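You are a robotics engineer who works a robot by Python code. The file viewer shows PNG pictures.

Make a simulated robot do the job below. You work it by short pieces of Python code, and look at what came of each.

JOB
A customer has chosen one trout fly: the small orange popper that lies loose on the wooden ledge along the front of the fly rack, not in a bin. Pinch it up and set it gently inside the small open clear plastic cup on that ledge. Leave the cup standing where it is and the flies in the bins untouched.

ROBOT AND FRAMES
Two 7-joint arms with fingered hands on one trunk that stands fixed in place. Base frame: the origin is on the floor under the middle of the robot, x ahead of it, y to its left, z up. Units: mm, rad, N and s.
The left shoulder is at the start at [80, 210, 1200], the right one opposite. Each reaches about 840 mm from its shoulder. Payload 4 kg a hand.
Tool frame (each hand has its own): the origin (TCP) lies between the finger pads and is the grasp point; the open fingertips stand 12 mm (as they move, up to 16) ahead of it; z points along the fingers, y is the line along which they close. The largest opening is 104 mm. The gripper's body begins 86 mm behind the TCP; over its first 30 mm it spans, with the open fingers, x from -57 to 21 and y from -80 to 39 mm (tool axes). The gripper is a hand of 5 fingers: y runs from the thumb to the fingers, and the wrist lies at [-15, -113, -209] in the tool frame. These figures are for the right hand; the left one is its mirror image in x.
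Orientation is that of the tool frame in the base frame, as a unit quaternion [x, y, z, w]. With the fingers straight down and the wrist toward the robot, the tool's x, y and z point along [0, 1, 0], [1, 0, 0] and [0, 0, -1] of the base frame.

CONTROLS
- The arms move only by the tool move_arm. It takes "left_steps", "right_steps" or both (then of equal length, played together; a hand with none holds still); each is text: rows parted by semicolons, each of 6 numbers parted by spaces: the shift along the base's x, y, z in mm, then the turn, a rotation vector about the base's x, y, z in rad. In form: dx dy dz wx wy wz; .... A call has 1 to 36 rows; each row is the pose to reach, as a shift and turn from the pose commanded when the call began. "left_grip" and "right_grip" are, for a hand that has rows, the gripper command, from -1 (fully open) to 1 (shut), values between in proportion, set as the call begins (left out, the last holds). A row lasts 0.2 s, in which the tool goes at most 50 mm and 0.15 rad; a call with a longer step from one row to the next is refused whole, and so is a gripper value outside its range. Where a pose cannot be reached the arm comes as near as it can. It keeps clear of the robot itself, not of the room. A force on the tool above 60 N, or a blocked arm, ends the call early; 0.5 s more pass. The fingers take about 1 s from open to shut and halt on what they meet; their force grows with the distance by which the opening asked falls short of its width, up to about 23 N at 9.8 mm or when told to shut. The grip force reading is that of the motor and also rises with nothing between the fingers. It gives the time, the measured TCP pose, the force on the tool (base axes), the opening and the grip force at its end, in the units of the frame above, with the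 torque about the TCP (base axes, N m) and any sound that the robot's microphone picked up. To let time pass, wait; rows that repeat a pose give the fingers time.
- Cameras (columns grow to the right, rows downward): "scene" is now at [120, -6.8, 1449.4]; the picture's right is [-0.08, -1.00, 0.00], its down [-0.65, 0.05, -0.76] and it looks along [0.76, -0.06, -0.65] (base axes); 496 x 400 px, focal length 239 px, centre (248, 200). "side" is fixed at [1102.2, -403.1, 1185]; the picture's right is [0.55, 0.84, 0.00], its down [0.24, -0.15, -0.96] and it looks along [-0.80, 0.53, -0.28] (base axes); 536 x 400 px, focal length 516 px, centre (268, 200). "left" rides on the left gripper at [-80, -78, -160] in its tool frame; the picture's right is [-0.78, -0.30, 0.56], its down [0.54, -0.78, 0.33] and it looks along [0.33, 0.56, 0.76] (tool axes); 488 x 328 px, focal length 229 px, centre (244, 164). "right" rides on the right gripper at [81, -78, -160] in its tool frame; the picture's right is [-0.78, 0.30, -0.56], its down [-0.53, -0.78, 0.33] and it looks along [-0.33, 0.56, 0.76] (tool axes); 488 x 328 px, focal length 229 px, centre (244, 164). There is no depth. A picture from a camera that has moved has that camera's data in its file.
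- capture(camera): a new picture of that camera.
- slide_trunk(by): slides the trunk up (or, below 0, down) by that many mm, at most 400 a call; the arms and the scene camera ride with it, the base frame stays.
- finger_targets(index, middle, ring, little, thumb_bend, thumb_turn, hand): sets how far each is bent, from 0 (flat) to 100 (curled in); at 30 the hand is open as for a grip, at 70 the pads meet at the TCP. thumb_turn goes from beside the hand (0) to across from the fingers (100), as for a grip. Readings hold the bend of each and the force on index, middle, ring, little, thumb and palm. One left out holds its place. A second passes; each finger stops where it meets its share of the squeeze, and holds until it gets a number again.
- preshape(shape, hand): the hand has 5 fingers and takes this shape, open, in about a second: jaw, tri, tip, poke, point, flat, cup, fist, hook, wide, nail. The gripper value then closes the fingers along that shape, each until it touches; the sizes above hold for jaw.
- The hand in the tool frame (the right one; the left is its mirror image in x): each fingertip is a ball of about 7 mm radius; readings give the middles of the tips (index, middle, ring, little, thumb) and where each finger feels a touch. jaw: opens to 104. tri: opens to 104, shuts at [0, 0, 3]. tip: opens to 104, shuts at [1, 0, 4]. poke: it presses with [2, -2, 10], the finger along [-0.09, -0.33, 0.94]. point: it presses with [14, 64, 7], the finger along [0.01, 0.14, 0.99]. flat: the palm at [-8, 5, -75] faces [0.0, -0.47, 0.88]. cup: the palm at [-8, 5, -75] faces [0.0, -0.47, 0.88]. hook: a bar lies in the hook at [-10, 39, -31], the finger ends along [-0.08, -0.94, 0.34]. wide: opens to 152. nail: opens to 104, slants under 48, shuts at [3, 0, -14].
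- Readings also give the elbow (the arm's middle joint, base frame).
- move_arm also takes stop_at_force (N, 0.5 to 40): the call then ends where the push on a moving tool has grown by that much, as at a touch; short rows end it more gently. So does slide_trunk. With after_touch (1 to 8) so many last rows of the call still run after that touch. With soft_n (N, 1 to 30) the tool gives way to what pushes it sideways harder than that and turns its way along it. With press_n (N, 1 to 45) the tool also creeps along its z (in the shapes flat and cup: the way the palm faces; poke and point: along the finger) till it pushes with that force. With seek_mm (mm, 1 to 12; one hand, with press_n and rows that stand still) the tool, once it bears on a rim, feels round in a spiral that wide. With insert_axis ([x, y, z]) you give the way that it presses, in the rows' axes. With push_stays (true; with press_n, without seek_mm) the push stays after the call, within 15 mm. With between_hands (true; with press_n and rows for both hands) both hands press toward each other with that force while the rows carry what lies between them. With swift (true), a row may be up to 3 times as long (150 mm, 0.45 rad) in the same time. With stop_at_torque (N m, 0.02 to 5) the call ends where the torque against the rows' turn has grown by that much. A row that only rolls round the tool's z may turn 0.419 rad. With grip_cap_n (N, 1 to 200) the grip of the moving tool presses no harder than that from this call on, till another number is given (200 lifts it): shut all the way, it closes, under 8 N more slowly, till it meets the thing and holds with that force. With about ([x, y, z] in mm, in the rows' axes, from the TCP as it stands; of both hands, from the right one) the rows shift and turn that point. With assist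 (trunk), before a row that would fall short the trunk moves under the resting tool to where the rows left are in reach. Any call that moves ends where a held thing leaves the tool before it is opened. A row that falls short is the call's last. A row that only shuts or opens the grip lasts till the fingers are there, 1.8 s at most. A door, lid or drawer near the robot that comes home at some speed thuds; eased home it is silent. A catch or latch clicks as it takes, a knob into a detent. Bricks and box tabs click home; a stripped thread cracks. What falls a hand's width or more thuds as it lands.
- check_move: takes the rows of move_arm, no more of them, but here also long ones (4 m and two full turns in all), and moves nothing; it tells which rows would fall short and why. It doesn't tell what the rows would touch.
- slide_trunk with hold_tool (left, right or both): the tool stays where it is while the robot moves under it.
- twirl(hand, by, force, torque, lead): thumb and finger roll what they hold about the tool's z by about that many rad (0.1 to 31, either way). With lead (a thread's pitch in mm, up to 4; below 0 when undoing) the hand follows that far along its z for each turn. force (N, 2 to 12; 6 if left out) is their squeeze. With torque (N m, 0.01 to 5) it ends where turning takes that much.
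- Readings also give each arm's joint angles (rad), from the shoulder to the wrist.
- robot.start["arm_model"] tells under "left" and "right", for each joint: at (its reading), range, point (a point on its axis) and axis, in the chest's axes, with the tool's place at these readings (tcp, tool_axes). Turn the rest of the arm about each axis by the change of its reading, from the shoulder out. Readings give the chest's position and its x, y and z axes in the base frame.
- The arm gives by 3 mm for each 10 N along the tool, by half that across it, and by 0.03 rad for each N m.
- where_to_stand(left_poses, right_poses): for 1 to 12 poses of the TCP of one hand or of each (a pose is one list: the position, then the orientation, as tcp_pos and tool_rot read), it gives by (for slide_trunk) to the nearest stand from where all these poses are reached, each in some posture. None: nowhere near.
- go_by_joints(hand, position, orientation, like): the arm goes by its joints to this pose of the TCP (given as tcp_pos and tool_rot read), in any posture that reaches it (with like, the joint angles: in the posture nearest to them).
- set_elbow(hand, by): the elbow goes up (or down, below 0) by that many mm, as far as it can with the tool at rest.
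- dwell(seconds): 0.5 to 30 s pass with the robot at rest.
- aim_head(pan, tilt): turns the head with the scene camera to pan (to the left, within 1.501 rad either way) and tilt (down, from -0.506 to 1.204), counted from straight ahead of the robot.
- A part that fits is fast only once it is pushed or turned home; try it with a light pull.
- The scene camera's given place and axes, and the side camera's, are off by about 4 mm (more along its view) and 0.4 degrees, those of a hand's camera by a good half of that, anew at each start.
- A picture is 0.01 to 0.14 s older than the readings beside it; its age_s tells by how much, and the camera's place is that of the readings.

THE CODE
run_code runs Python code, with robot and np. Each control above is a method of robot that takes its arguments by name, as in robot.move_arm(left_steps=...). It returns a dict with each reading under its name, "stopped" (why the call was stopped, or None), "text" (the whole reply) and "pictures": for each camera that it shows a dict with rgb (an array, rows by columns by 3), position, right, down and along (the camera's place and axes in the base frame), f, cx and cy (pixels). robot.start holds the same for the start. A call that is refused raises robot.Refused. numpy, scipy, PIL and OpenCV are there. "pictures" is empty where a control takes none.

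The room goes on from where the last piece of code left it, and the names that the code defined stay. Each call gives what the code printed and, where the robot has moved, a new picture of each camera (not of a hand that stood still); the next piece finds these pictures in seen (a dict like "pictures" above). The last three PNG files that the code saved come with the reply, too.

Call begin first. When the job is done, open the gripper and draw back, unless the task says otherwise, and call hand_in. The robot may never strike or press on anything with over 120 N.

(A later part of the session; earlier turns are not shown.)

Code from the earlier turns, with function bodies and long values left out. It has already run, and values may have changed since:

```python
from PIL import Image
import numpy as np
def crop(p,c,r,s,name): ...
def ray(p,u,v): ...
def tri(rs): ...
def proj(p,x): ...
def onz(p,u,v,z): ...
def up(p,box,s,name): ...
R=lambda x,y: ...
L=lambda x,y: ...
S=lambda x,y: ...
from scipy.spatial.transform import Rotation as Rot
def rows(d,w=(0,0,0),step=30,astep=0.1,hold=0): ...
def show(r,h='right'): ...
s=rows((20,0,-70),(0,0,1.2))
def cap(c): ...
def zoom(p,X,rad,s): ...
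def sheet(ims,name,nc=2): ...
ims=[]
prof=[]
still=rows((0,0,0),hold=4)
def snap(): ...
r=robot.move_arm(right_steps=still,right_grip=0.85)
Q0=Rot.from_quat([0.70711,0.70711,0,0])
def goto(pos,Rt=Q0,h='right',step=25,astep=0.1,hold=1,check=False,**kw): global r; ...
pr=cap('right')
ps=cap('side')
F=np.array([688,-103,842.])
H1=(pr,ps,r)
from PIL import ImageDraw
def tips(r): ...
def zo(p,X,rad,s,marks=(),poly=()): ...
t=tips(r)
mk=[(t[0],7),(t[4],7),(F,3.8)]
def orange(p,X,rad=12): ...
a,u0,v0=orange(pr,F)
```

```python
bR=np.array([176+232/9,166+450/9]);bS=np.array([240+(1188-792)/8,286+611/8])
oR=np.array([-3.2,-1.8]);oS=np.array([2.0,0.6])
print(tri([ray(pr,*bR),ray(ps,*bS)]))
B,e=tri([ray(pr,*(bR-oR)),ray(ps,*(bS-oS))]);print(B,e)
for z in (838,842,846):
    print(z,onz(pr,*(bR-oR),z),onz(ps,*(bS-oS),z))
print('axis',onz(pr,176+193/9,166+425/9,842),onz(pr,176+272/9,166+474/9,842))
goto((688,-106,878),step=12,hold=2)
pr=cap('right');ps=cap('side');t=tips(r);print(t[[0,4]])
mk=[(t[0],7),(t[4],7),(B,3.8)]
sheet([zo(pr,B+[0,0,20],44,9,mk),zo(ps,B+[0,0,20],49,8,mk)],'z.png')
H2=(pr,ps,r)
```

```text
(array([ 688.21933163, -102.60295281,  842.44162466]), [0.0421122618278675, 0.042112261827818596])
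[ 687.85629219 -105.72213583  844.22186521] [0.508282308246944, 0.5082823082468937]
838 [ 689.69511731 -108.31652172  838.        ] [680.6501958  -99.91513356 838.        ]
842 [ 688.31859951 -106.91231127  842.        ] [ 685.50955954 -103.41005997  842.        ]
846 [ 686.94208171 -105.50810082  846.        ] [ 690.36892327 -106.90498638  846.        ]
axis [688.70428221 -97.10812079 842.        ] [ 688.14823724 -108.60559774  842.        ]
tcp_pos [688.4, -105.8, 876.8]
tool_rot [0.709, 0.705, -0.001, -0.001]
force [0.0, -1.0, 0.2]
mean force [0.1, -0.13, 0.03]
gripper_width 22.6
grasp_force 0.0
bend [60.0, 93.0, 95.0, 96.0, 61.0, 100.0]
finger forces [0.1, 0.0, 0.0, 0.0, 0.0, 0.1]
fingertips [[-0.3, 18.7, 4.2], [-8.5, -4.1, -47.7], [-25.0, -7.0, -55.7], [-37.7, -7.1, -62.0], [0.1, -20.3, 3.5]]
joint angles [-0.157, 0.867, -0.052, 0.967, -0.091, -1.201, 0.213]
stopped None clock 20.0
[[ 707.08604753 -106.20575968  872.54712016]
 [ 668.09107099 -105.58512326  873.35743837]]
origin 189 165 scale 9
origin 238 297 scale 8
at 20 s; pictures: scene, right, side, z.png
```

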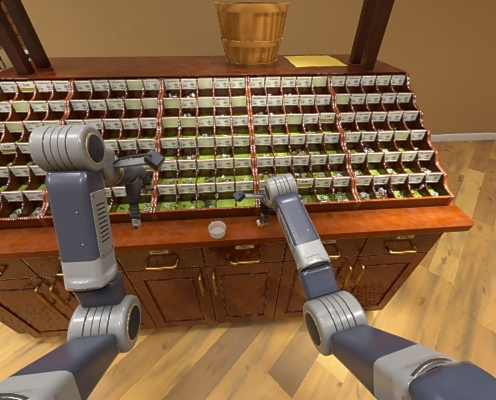

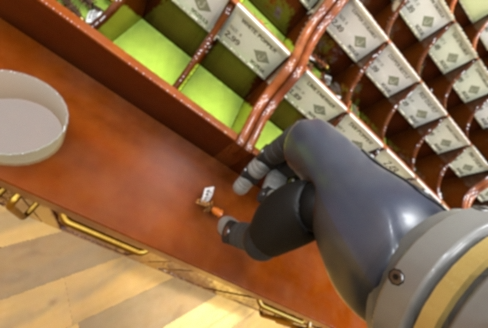

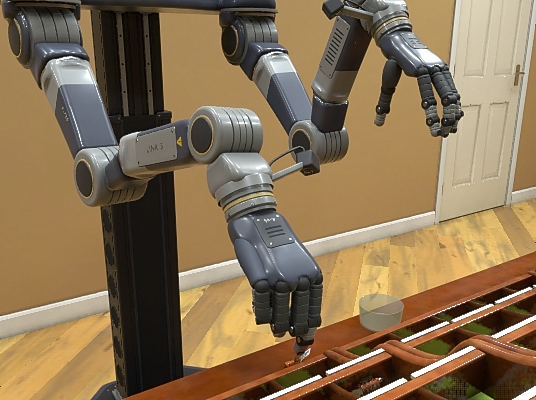

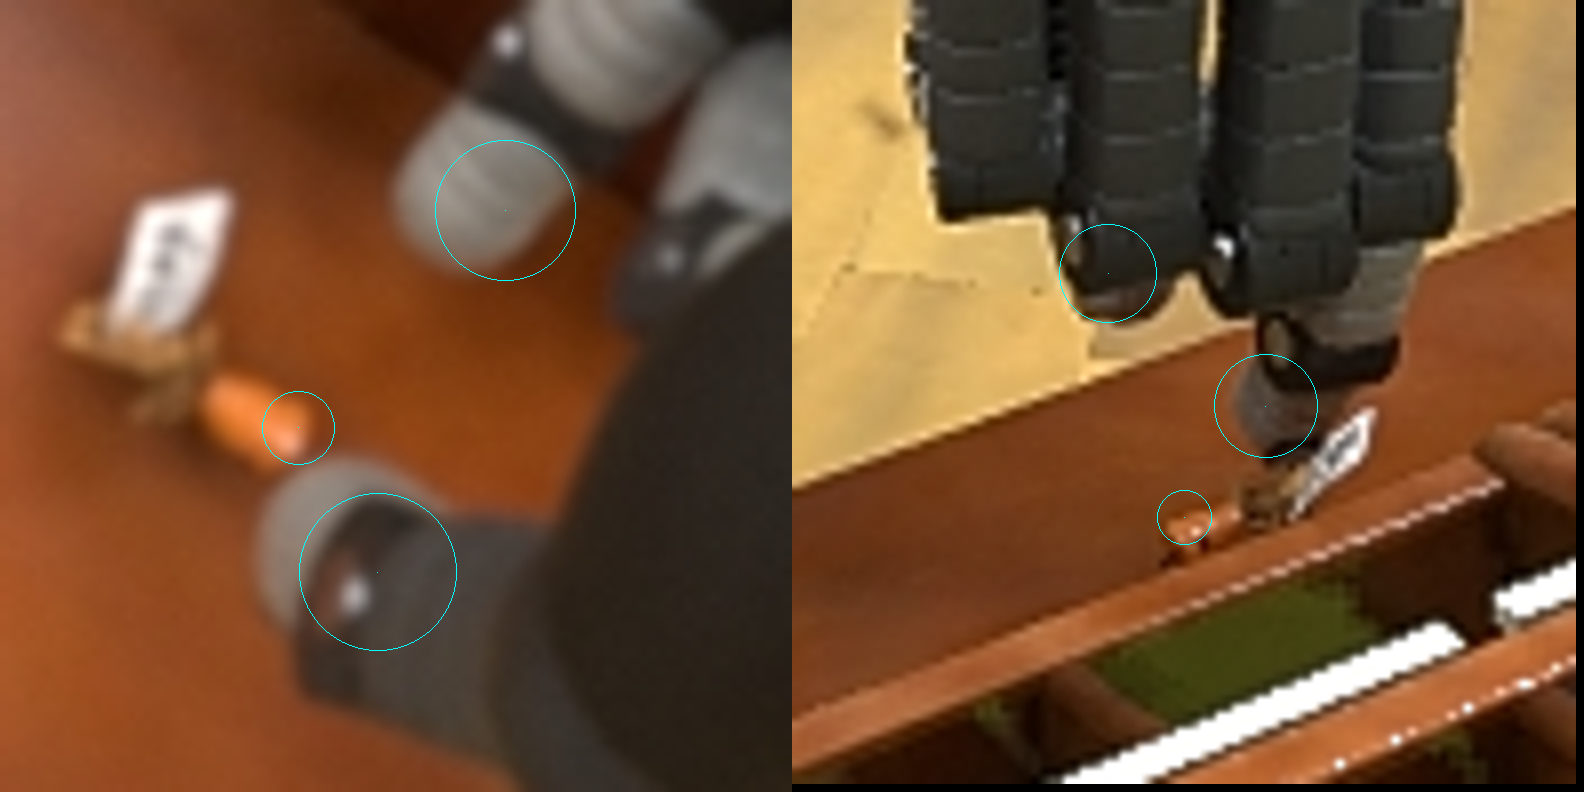

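```python
goto((688.5,-106,860),step=6,hold=1,stop_at_force=3)
pr=cap('right');ps=cap('side');t=tips(r);print(t[[0,4]])
mk=[(t[0],7),(t[4],7),(B,3.8)]
i1=[zo(pr,B+[0,0,10],44,8,mk),zo(ps,B+[0,0,10],44,8,mk)]
sheet(i1,'z.png')
```

```text
tcp_pos [689.7, -104.5, 858.9]
tool_rot [0.706, 0.708, 0.001, 0.003]
force [-0.1, 0.4, -0.6]
gripper_width 22.6
grasp_force 0.1
bend [60.0, 93.0, 95.0, 96.0, 61.0, 100.0]
finger forces [0.0, 0.0, 0.0, 0.0, 0.0, 0.1]
fingertips [[-0.3, 18.7, 4.2], [-8.5, -4.1, -47.7], [-25.0, -7.0, -55.7], [-37.7, -7.1, -62.0], [0.1, -20.3, 3.5]]
joint angles [-0.155, 0.845, -0.054, 0.942, -0.089, -1.147, 0.209]
stopped None clock 21.1
[[ 708.42425103 -104.75879645  854.80665813]
 [ 669.41993978 -104.46746116  855.28501746]]
origin 192 164 scale 8
origin 243 310 scale 8
at 21 s; pictures: scene, right, side, z.png
```

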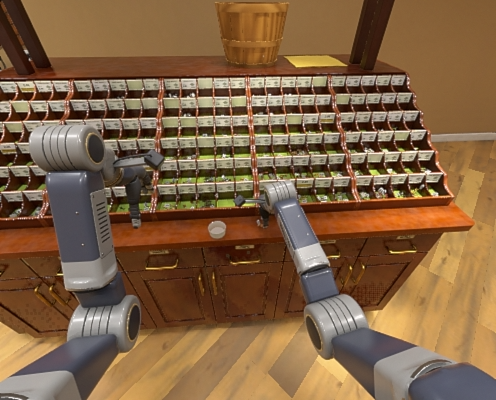

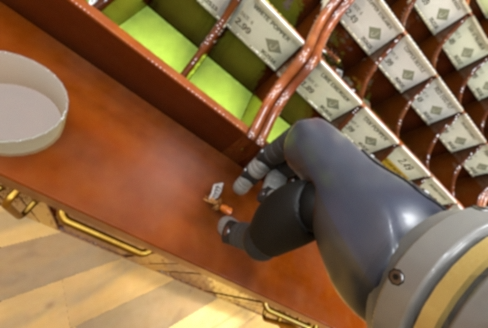

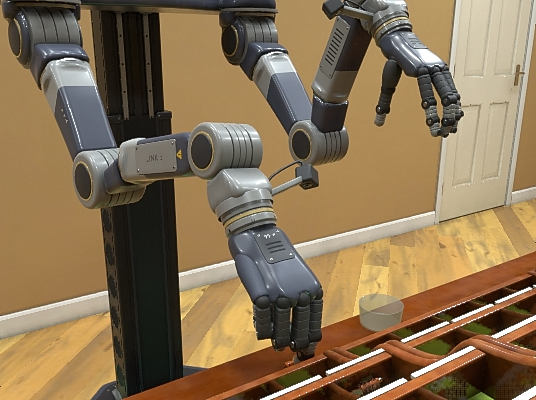

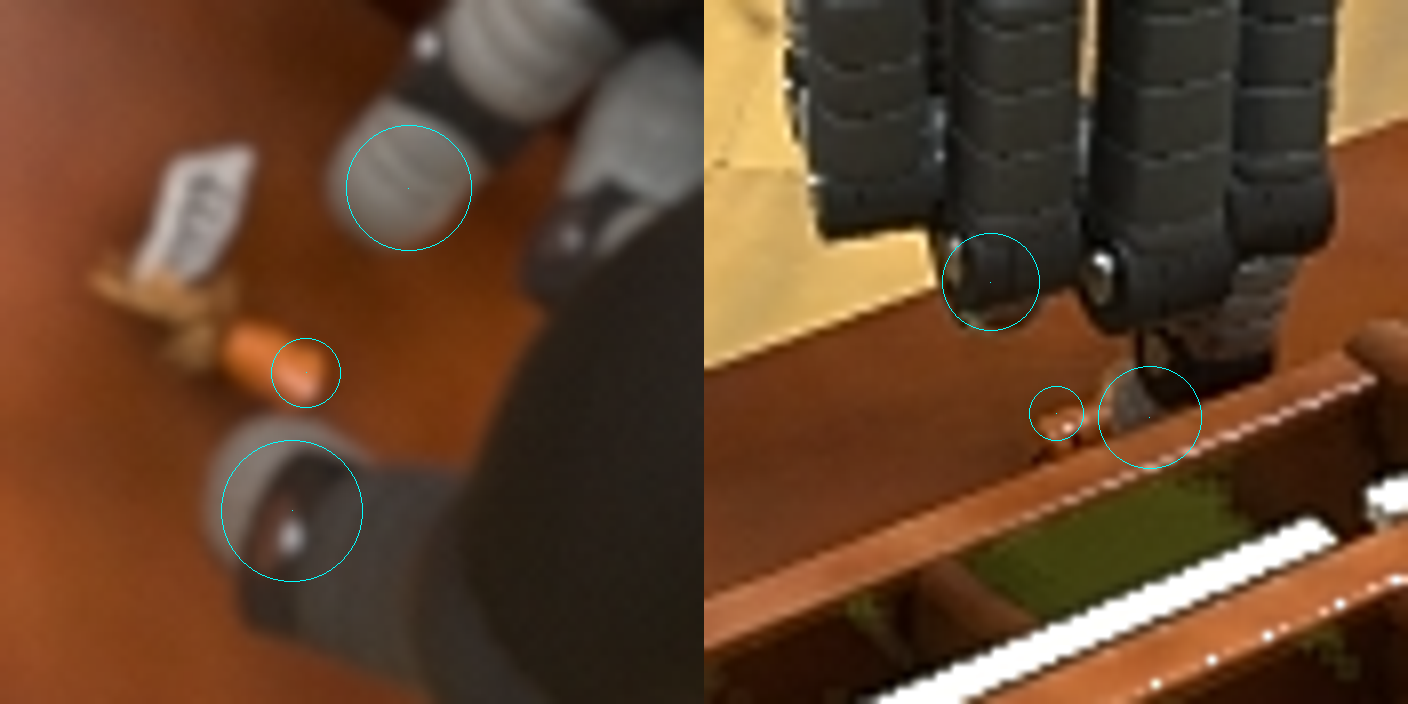

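```python
r=robot.move_arm(right_steps=rows((-0.5,-0.5,-14),step=1.0),stop_at_force=2.0);show(r);print(r['text'][:300])
r=robot.dwell(seconds=0.6);show(r)
def look(X=None,rad=44,s=8,name='z.png',mark=True):
    global pr,ps
    pr=cap('right');ps=cap('side');t=tips(r);print('tips',t[[0,4]].round(1).tolist())
    X=(t[0]+t[4])/2 if X is None else X
    mk=[(t[0],7),(t[4],7)] if mark else []
    sheet([zo(pr,X,rad,s,mk),zo(ps,X,rad,s,mk)],name)
look()
```

```text
tcp_pos [687.5, -105.2, 846.7]
tool_rot [0.706, 0.708, 0.001, 0.002]
force [0.3, 0.7, 0.0]
gripper_width 22.8
grasp_force 0.0
bend [61.0, 93.0, 95.0, 96.0, 61.0, 100.0]
finger forces [0.4, 0.0, 0.0, 0.0, 0.0, 0.0]
fingertips [[0.0, 18.2, 3.7], [-8.5, -4.1, -47.7], [-25.0, -7.0, -55.7], [-37.7, -7.1, -62.0], [0.1, -20.3, 3.5]]
joint angles [-0.154, 0.831, -0.054, 0.925, -0.091, -1.115, 0.213]
stopped stopped in row 15 (right hand): the force on the tool changed by as much as was asked; the commanded pose now lies on the row's line, as far along as the tool got clock 24.9
clock: 24.9
left_tcp_pos: [556.3, 207.0, 1071.6]
left_tool_rot: [0.707, 0.707, 0.0, -0.001]
left_force: [0.0, 0.8, 0.5]
left_torque: [0.01, 0.0, -0.05]
left_gripper_width: 103.8
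left_grasp_force: 0.1
left_shape: jaw
left_bend: [30.0, 30.0, 30.0, 30.0, 30.0, 97.0]
left_finger forces: [0.0, 0.0, 0.0, 
tcp_pos [687.6, -105.1, 846.7]
tool_rot [0.706, 0.708, 0.001, 0.002]
force [-0.1, 0.1, 0.2]
mean force [0.09, -0.1, 0.66]
gripper_width 22.8
grasp_force 0.1
bend [61.0, 93.0, 95.0, 96.0, 61.0, 100.0]
finger forces [0.3, 0.0, 0.1, 0.0, 0.0, 0.0]
fingertips [[0.0, 18.2, 3.7], [-8.5, -4.1, -47.7], [-25.0, -7.0, -55.7], [-37.7, -7.1, -62.0], [0.1, -20.3, 3.5]]
joint angles [-0.154, 0.831, -0.054, 0.925, -0.091, -1.115, 0.213]
stopped None clock 25.5
tips [[705.8, -105.1, 843.1], [667.3, -105.1, 843.1]]
origin 193 164 scale 8
origin 243 318 scale 8
at 25 s; pictures: scene, right, side, z.png
```

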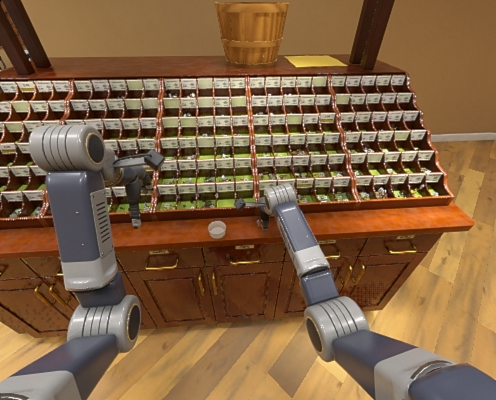

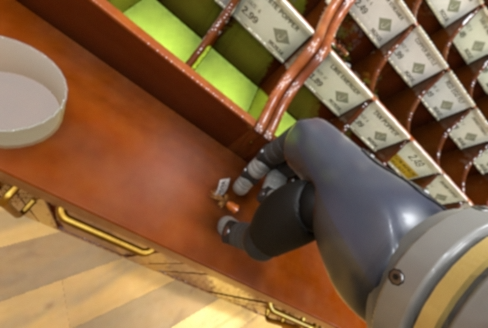

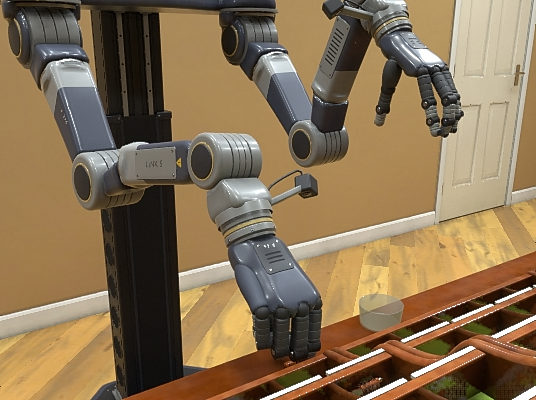

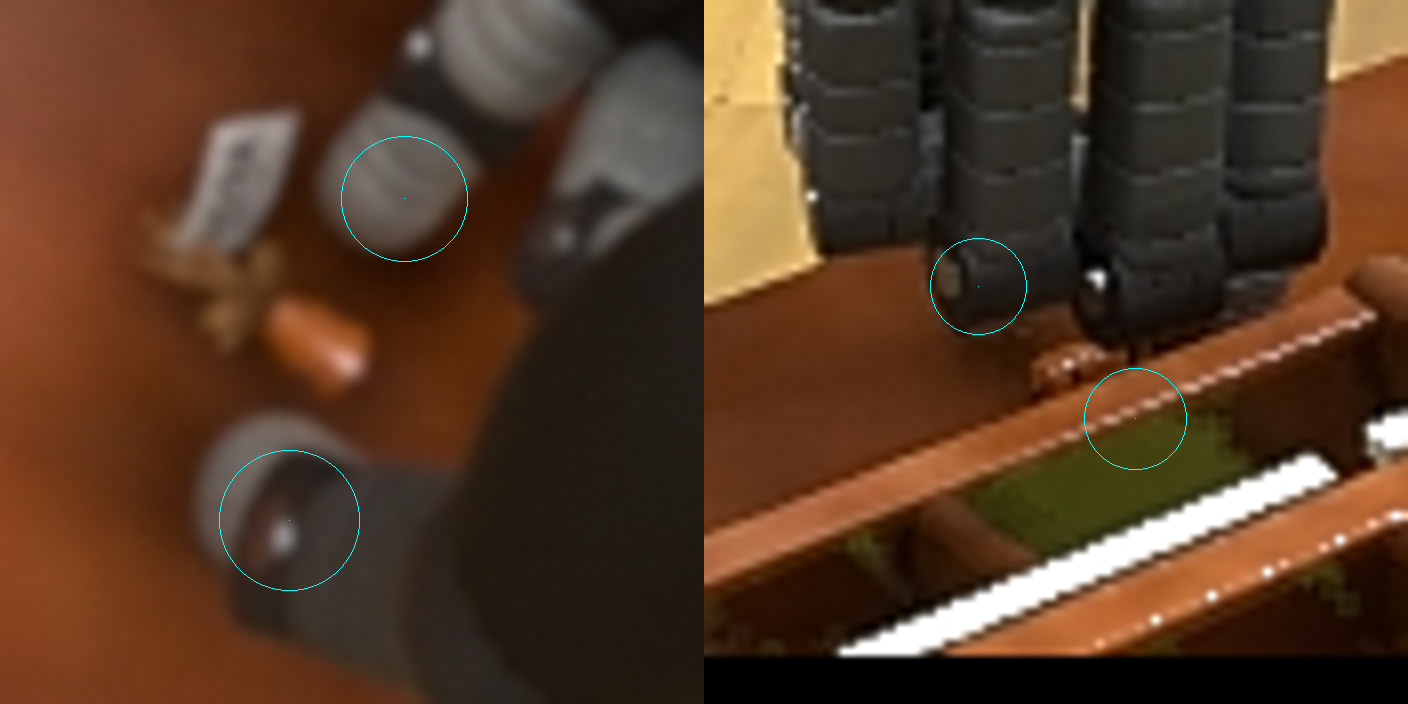

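```python
r=robot.move_arm(right_steps=rows((0,0,0),hold=9),right_grip=1.0,grip_cap_n=4);show(r)
print([ (k,v) for k,v in r.items() if 'touch' in k or 'sound' in k])
look()
```

```text
tcp_pos [690.2, -105.0, 848.6]
tool_rot [0.706, 0.708, 0.001, 0.002]
force [0.5, -0.8, 2.6]
mean force [0.28, -0.16, 1.49]
gripper_width 0.9
grasp_force 3.8
bend [66.0, 98.0, 99.0, 100.0, 67.0, 100.0]
finger forces [4.7, 0.1, 0.0, 0.0, 4.2, 0.1]
fingertips [[0.0, 6.8, 4.5], [-8.1, -3.0, -55.3], [-24.9, -5.5, -62.1], [-37.1, -6.6, -67.7], [-0.2, -11.5, 3.0]]
joint angles [-0.154, 0.833, -0.054, 0.925, -0.091, -1.117, 0.213]
stopped None clock 28.4
[('right_touch', [[2.1, 2.6, 6.3], None, None, None, [2.0, -7.2, 6.2]])]
tips [[697.0, -105.0, 844.1], [678.7, -105.2, 845.6]]
origin 194 165 scale 8
origin 244 317 scale 8
at 28 s; pictures: scene, right, side, z.png
```

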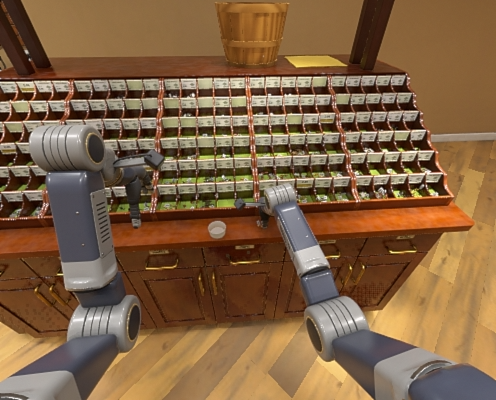

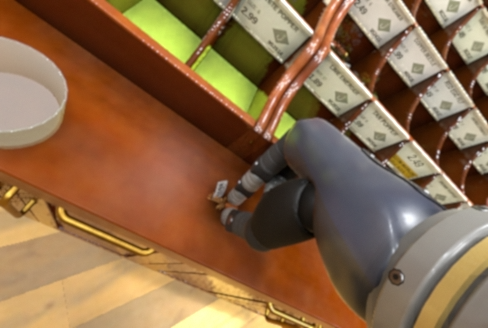

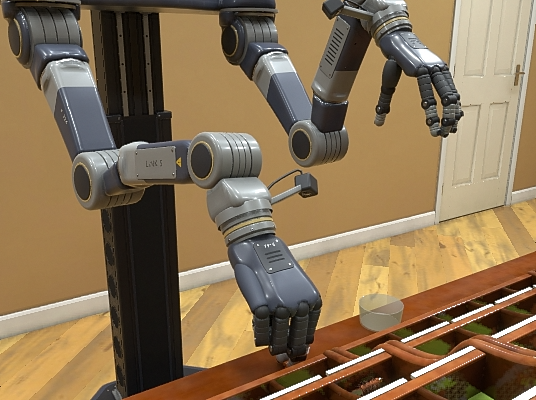

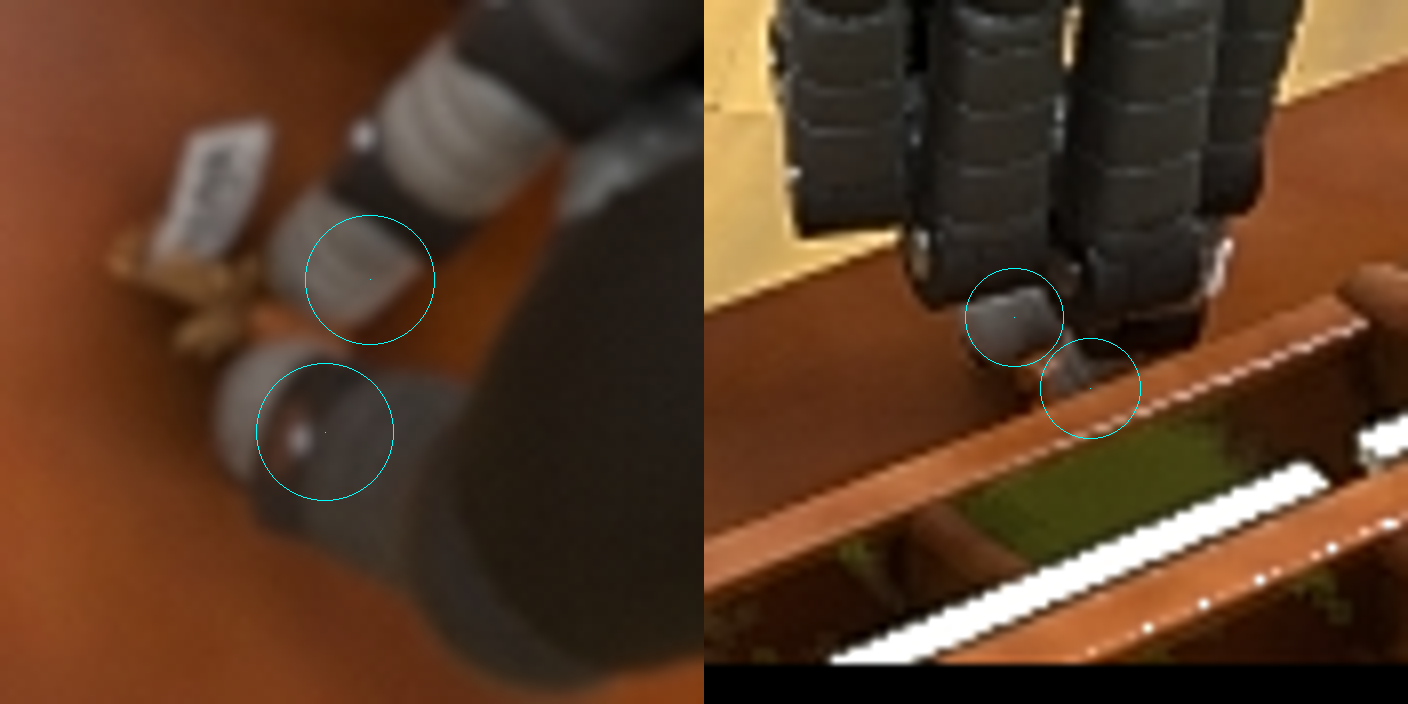

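```python
r=robot.move_arm(right_steps=rows((0,0,4),step=1,hold=4));show(r);print(r.get('right_touch'))
look(mark=False)
```

```text
tcp_pos [687.9, -105.2, 851.5]
tool_rot [0.706, 0.708, 0.001, 0.002]
force [0.8, 0.1, 0.9]
mean force [-0.34, -0.19, 1.16]
gripper_width 0.0
grasp_force 2.9
bend [70.0, 97.0, 99.0, 100.0, 68.0, 100.0]
finger forces [0.1, 0.0, 0.0, 0.0, 0.0, 0.0]
fingertips [[2.0, 2.9, 4.4], [-8.3, -3.2, -53.2], [-24.7, -4.9, -61.6], [-36.5, -6.7, -67.1], [-0.3, -9.1, 3.2]]
joint angles [-0.155, 0.833, -0.054, 0.937, -0.091, -1.129, 0.213]
stopped None clock 30.3
None
tips [[690.8, -103.2, 847.1], [678.8, -105.5, 848.3]]
origin 192 165 scale 8
origin 243 313 scale 8
at 30 s; pictures: scene, right, side, z.png
```

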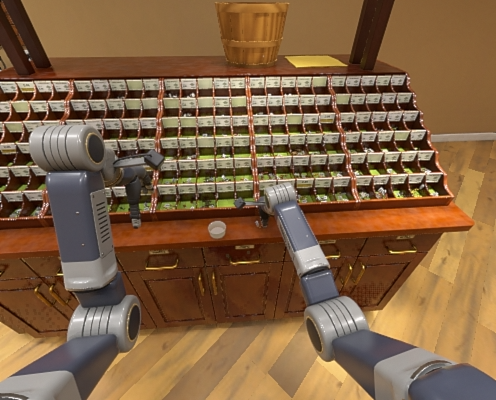

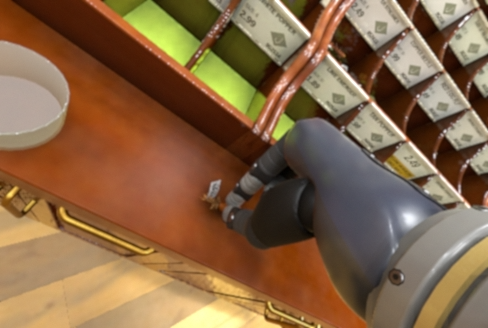

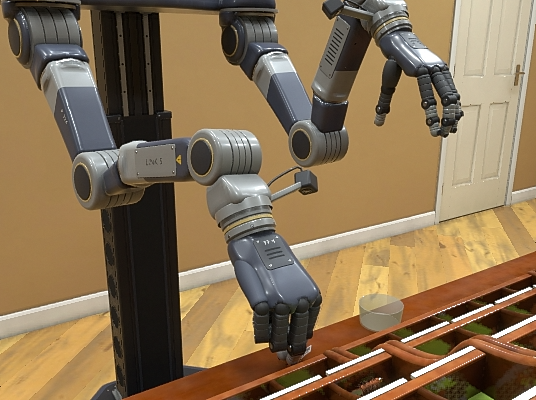

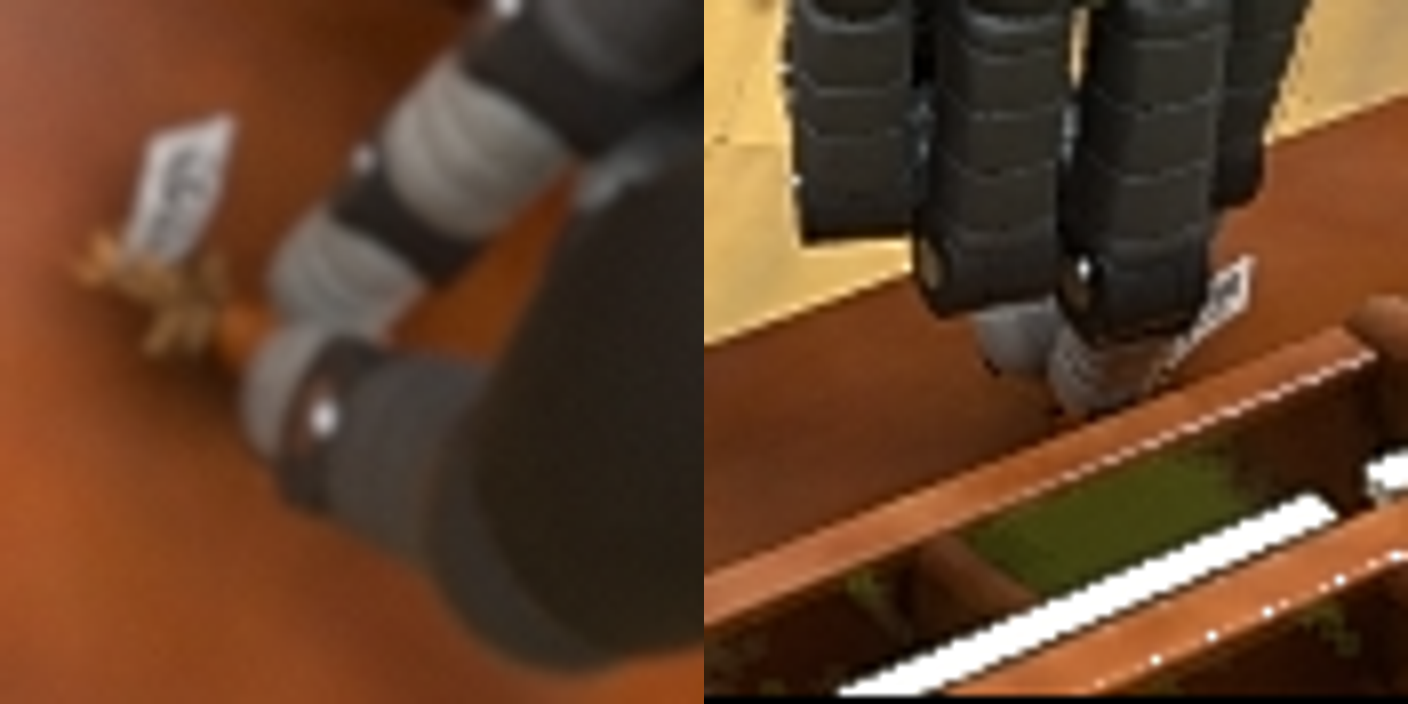

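```python
r=robot.move_arm(right_steps=rows((0,0,5),step=2.5,hold=1));show(r)
r=robot.move_arm(right_steps=rows((0,0,0),hold=5),right_grip=0.6);show(r)
look()
H3=(pr,ps,r)
```

```text
tcp_pos [689.0, -105.0, 856.0]
tool_rot [0.706, 0.708, 0.001, 0.002]
force [0.1, 0.0, 0.3]
gripper_width 0.0
grasp_force 2.8
bend [70.0, 97.0, 99.0, 100.0, 68.0, 100.0]
finger forces [0.0, 0.1, 0.1, 0.0, 0.0, 0.1]
fingertips [[2.0, 2.9, 4.4], [-8.3, -3.2, -53.2], [-24.7, -4.9, -61.6], [-36.5, -6.7, -67.1], [0.1, -9.2, 1.3]]
joint angles [-0.155, 0.84, -0.054, 0.941, -0.091, -1.138, 0.211]
stopped stopped in row 3 (right hand): the held thing left the tool; the commanded pose is now the measured one clock 31.4
tcp_pos [689.0, -105.1, 855.9]
tool_rot [0.706, 0.708, 0.001, 0.002]
force [0.9, 0.4, 0.0]
mean force [-0.01, 0.1, -0.12]
gripper_width 21.9
grasp_force 0.0
bend [62.0, 93.0, 95.0, 96.0, 61.0, 100.0]
finger forces [0.0, 0.0, 0.0, 0.0, 0.1, 0.1]
fingertips [[-0.1, 17.4, 4.3], [-8.1, -3.7, -47.5], [-24.5, -7.3, -54.8], [-37.1, -8.3, -62.0], [0.6, -18.5, 3.7]]
joint angles [-0.155, 0.84, -0.054, 0.941, -0.091, -1.138, 0.211]
stopped None clock 33.3
tips [[706.4, -105.2, 851.7], [670.5, -104.6, 852.1]]
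origin 194 162 scale 8
origin 244 312 scale 8
at 33 s; pictures: scene, right, side, z.png
```

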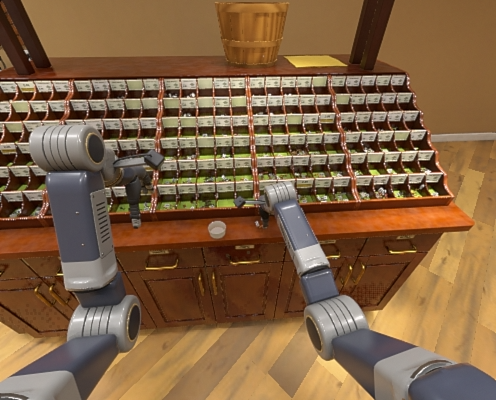

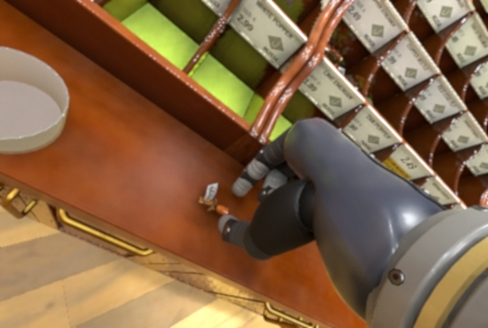

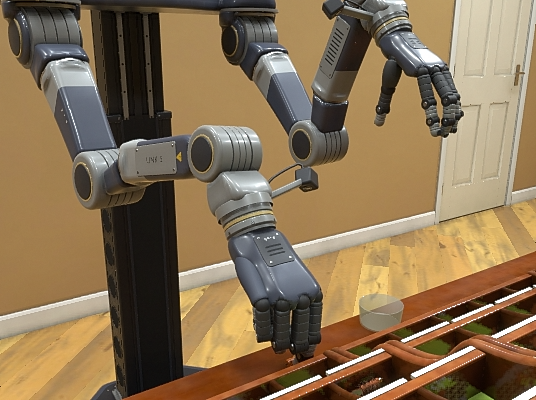

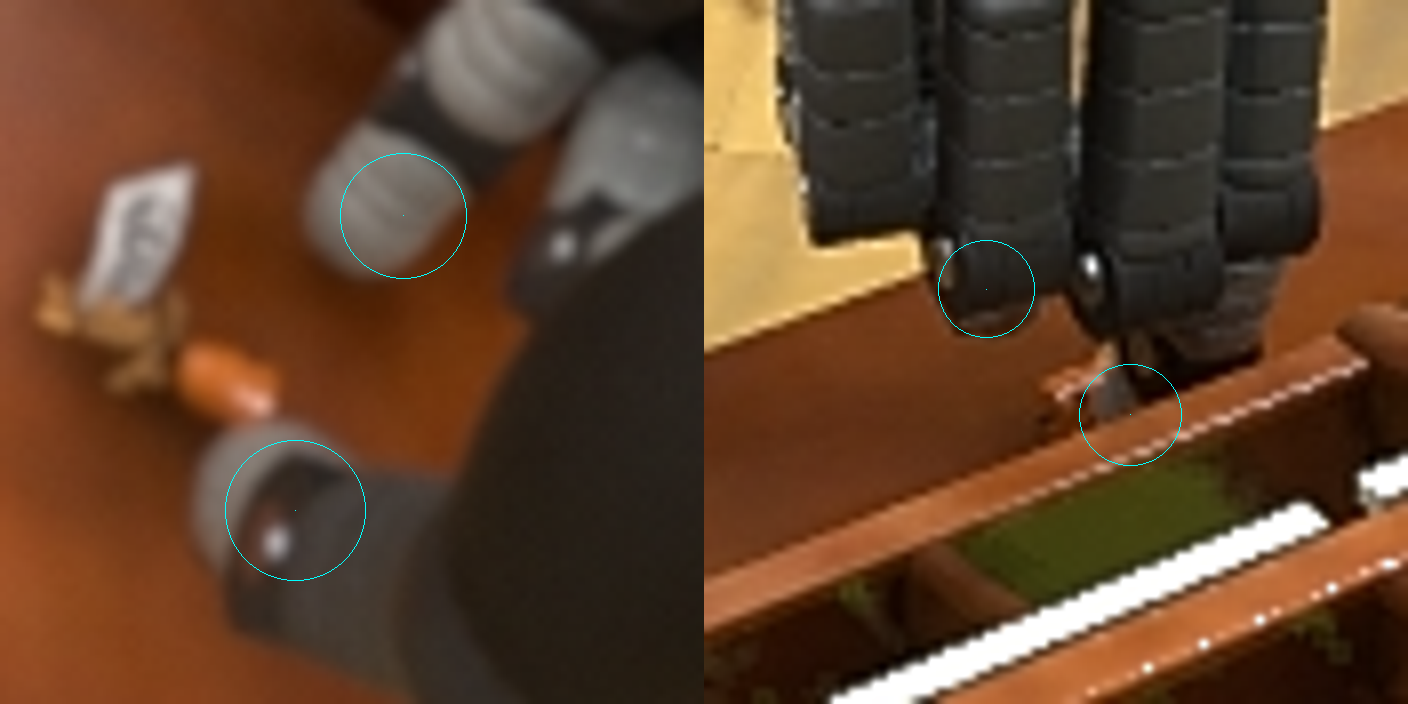

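```python
def blob(p,X,rad=9):
    u,v=X;u0=int(u)-rad;v0=int(v)-rad
    return p['rgb'][v0:v0+2*rad,u0:u0+2*rad].astype(float),u0,v0
b=np.array([222.5,209.75])
for z in (838,840,842): print(z,onz(pr,*(b-oR),z),onz(H2[0],*(np.array([189+262/9,165+417/9])-oR),z),onz(H1[0],*(bR-oR),z))
print('axis',onz(pr,194+182/8,162+360/8,840),onz(pr,194+268/8,162+403/8,840))
```

```text
838 [ 684.86952686 -101.96930724  838.        ] [ 689.39701903 -107.72816383  838.        ] [ 689.69511731 -108.31652172  838.        ]
840 [ 684.00786273 -101.09288127  840.        ] [ 688.60429248 -106.88884628  840.        ] [ 689.00685841 -107.61441649  840.        ]
842 [ 683.1461986  -100.21645529  842.        ] [ 687.81156593 -106.04952874  842.        ] [ 688.31859951 -106.91231127  842.        ]
axis [683.46524672 -91.76965412 840.        ] [ 684.19148681 -102.97672024  840.        ]
at 33 s; pictures: none, as the robot has not moved
```

```python
def mv(d,w=(0,0,0),step=10,hold=1,astep=0.1,**kw):
    global r
    r=robot.move_arm(right_steps=rows(d,w,step,astep,hold),**kw);show(r);print('touch',r.get('right_touch'));return r
mv((-4.4,4.5,-4),step=3,hold=2)
mv((0,0,0),hold=11,press_n=3)
look()
```

```text
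tcp_pos [683.9, -102.4, 851.6]
tool_rot [0.706, 0.708, 0.002, 0.003]
force [-0.2, -0.7, 0.8]
mean force [0.48, 0.22, 0.05]
gripper_width 21.9
grasp_force 0.1
bend [62.0, 93.0, 95.0, 96.0, 61.0, 100.0]
finger forces [0.1, 0.0, 0.1, 0.1, 0.0, 0.0]
fingertips [[-0.1, 17.4, 4.3], [-8.1, -3.7, -47.5], [-24.5, -7.3, -54.8], [-37.1, -8.3, -62.0], [0.6, -18.5, 3.7]]
joint angles [-0.162, 0.82, -0.056, 0.958, -0.096, -1.138, 0.223]
stopped None clock 34.4
touch None
tcp_pos [684.9, -100.6, 848.7]
tool_rot [0.706, 0.708, 0.001, 0.002]
force [1.2, -0.1, 2.0]
mean force [0.02, -0.15, 2.34]
gripper_width 20.6
grasp_force 0.1
bend [62.0, 93.0, 95.0, 96.0, 63.0, 100.0]
finger forces [0.0, 0.0, 0.1, 0.1, 1.5, 0.0]
fingertips [[-0.1, 17.4, 4.3], [-8.1, -3.7, -47.5], [-24.5, -7.3, -54.8], [-37.1, -8.3, -62.0], [0.6, -18.5, 3.7]]
joint angles [-0.162, 0.82, -0.056, 0.944, -0.096, -1.126, 0.223]
stopped None clock 37.0
touch [None, None, None, None, [4.0, -20.5, 12.1]]
tips [[702.3, -100.7, 844.5], [666.4, -100.1, 844.9]]
origin 195 162 scale 8
origin 245 314 scale 8
at 37 s; pictures: scene, right, side, z.png
```

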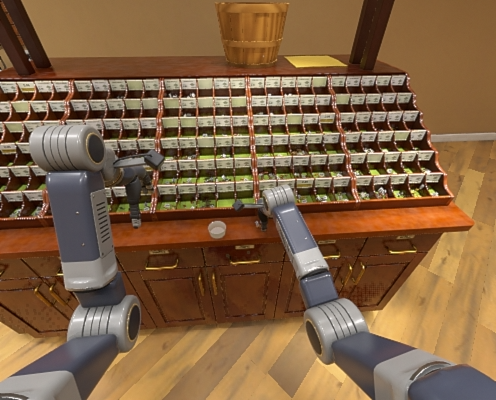

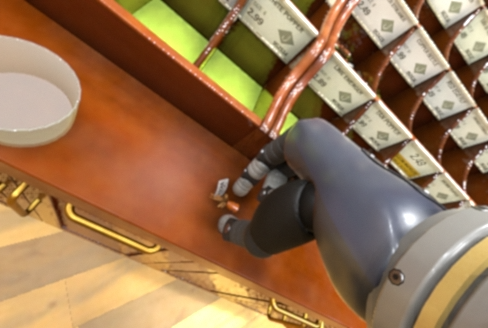

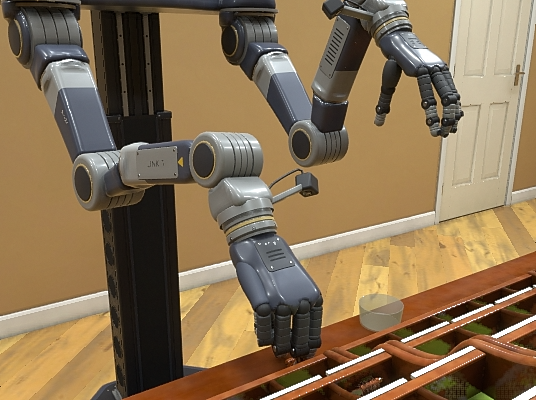

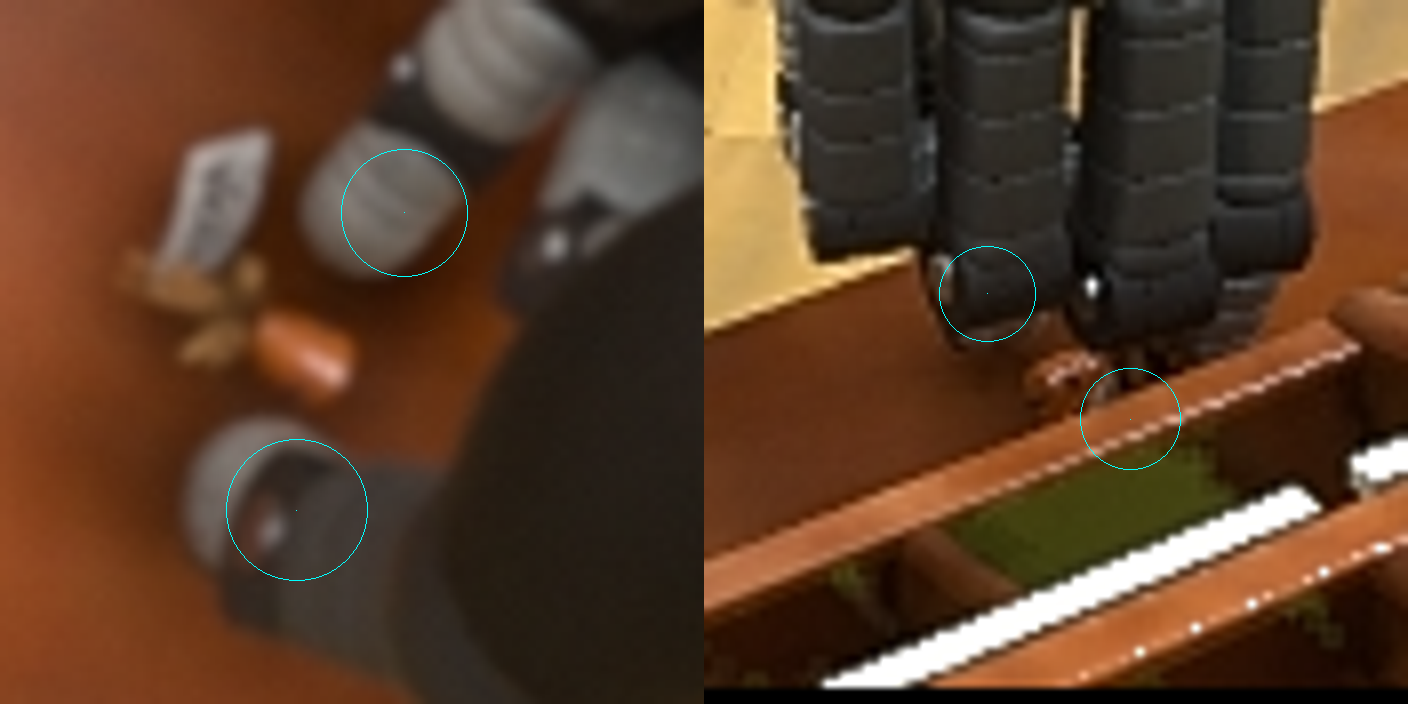

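```python
mv((0,0,0),hold=11,press_n=3,right_grip=1.0,grip_cap_n=3)
look()
```

```text
tcp_pos [685.0, -100.8, 848.8]
tool_rot [0.706, 0.708, 0.003, 0.002]
force [0.2, 0.0, 3.5]
mean force [0.87, -0.39, 3.05]
gripper_width 3.1
grasp_force 2.8
bend [67.0, 97.0, 98.0, 99.0, 68.0, 100.0]
finger forces [4.3, 0.0, 0.1, 0.0, 2.5, 0.0]
fingertips [[1.2, 8.6, 4.3], [-8.0, -2.6, -52.7], [-25.1, -7.1, -60.2], [-36.0, -7.0, -67.5], [0.5, -9.7, 2.2]]
joint angles [-0.162, 0.817, -0.056, 0.948, -0.098, -1.124, 0.225]
stopped None clock 40.2
touch [[3.0, 7.2, 9.4], None, None, None, [2.5, -5.3, 6.8]]
tips [[693.6, -99.6, 844.6], [675.3, -100.3, 846.5]]
origin 194 161 scale 8
origin 246 314 scale 8
at 40 s; pictures: scene, right, side, z.png
```

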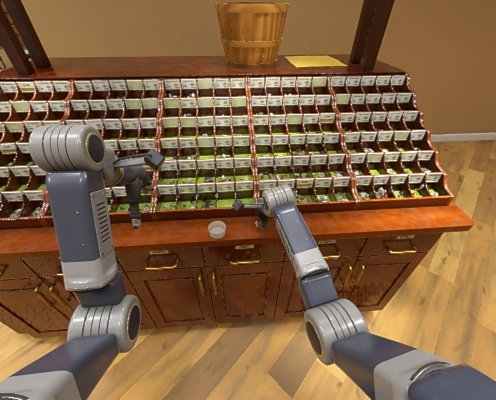

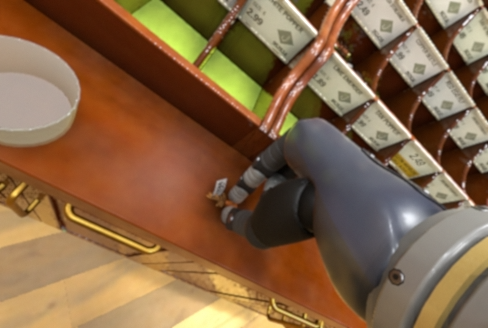

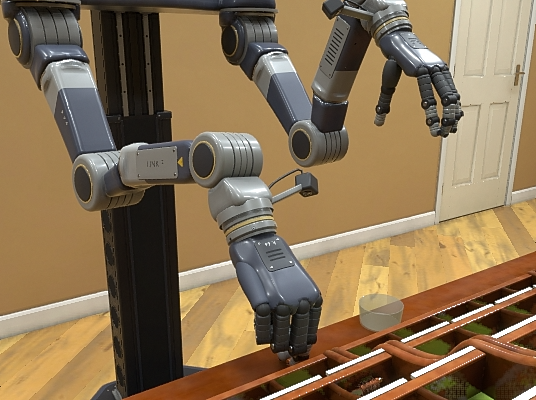

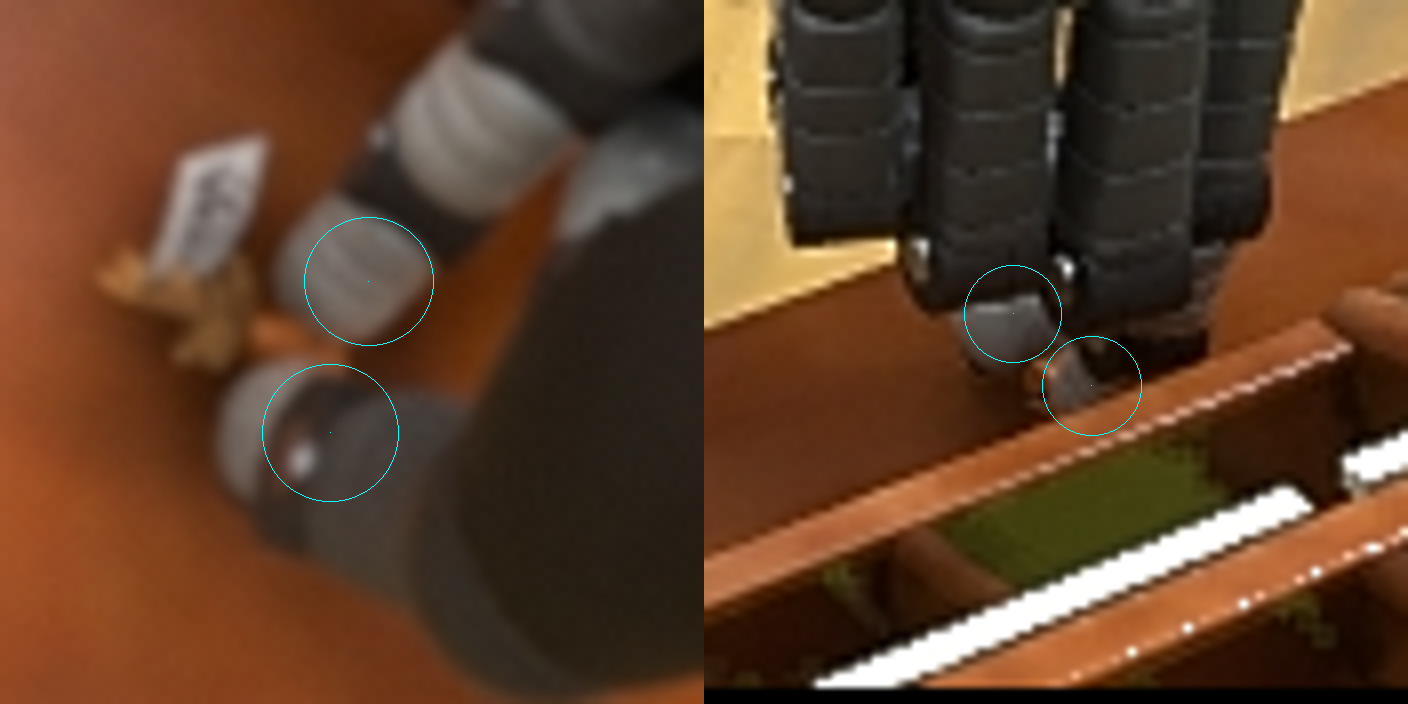

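```python
mv((0,0,1.5),hold=5,step=2,right_grip=0.72)
mv((0,0,2),w=(0,-0.11,0),hold=2,astep=0.04,about=[0,0,-8])
look()
```

```text
tcp_pos [684.8, -100.8, 848.7]
tool_rot [0.706, 0.708, 0.002, 0.001]
force [0.7, 0.6, -0.4]
mean force [-0.03, -0.08, 1.04]
gripper_width 15.8
grasp_force 0.1
bend [63.0, 95.0, 97.0, 98.0, 64.0, 100.0]
finger forces [0.1, 0.1, 0.0, 0.1, 0.1, 0.1]
fingertips [[2.0, 14.3, 3.8], [-8.2, -3.3, -50.9], [-24.7, -6.0, -58.0], [-36.1, -8.4, -63.4], [-0.2, -15.7, 2.8]]
joint angles [-0.162, 0.817, -0.056, 0.949, -0.096, -1.127, 0.225]
stopped None clock 41.9
touch None
tcp_pos [683.7, -101.7, 848.7]
tool_rot [0.705, 0.707, 0.04, 0.041]
force [0.1, 0.1, 0.2]
mean force [-0.02, -0.07, -0.06]
gripper_width 15.6
grasp_force 0.0
bend [64.0, 93.0, 95.0, 96.0, 64.0, 100.0]
finger forces [0.0, 0.0, 0.1, 0.0, 0.0, 0.0]
fingertips [[2.0, 14.3, 3.8], [-9.1, -3.3, -46.7], [-25.2, -7.0, -55.7], [-37.5, -8.9, -61.8], [-0.2, -15.7, 2.8]]
joint angles [-0.162, 0.728, -0.068, 1.061, -0.131, -1.044, 0.248]
stopped None clock 43.0
touch None
tips [[698.3, -99.7, 846.6], [668.4, -101.9, 844.1]]
origin 194 163 scale 8
origin 244 314 scale 8
at 43 s; pictures: scene, right, side, z.png
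```

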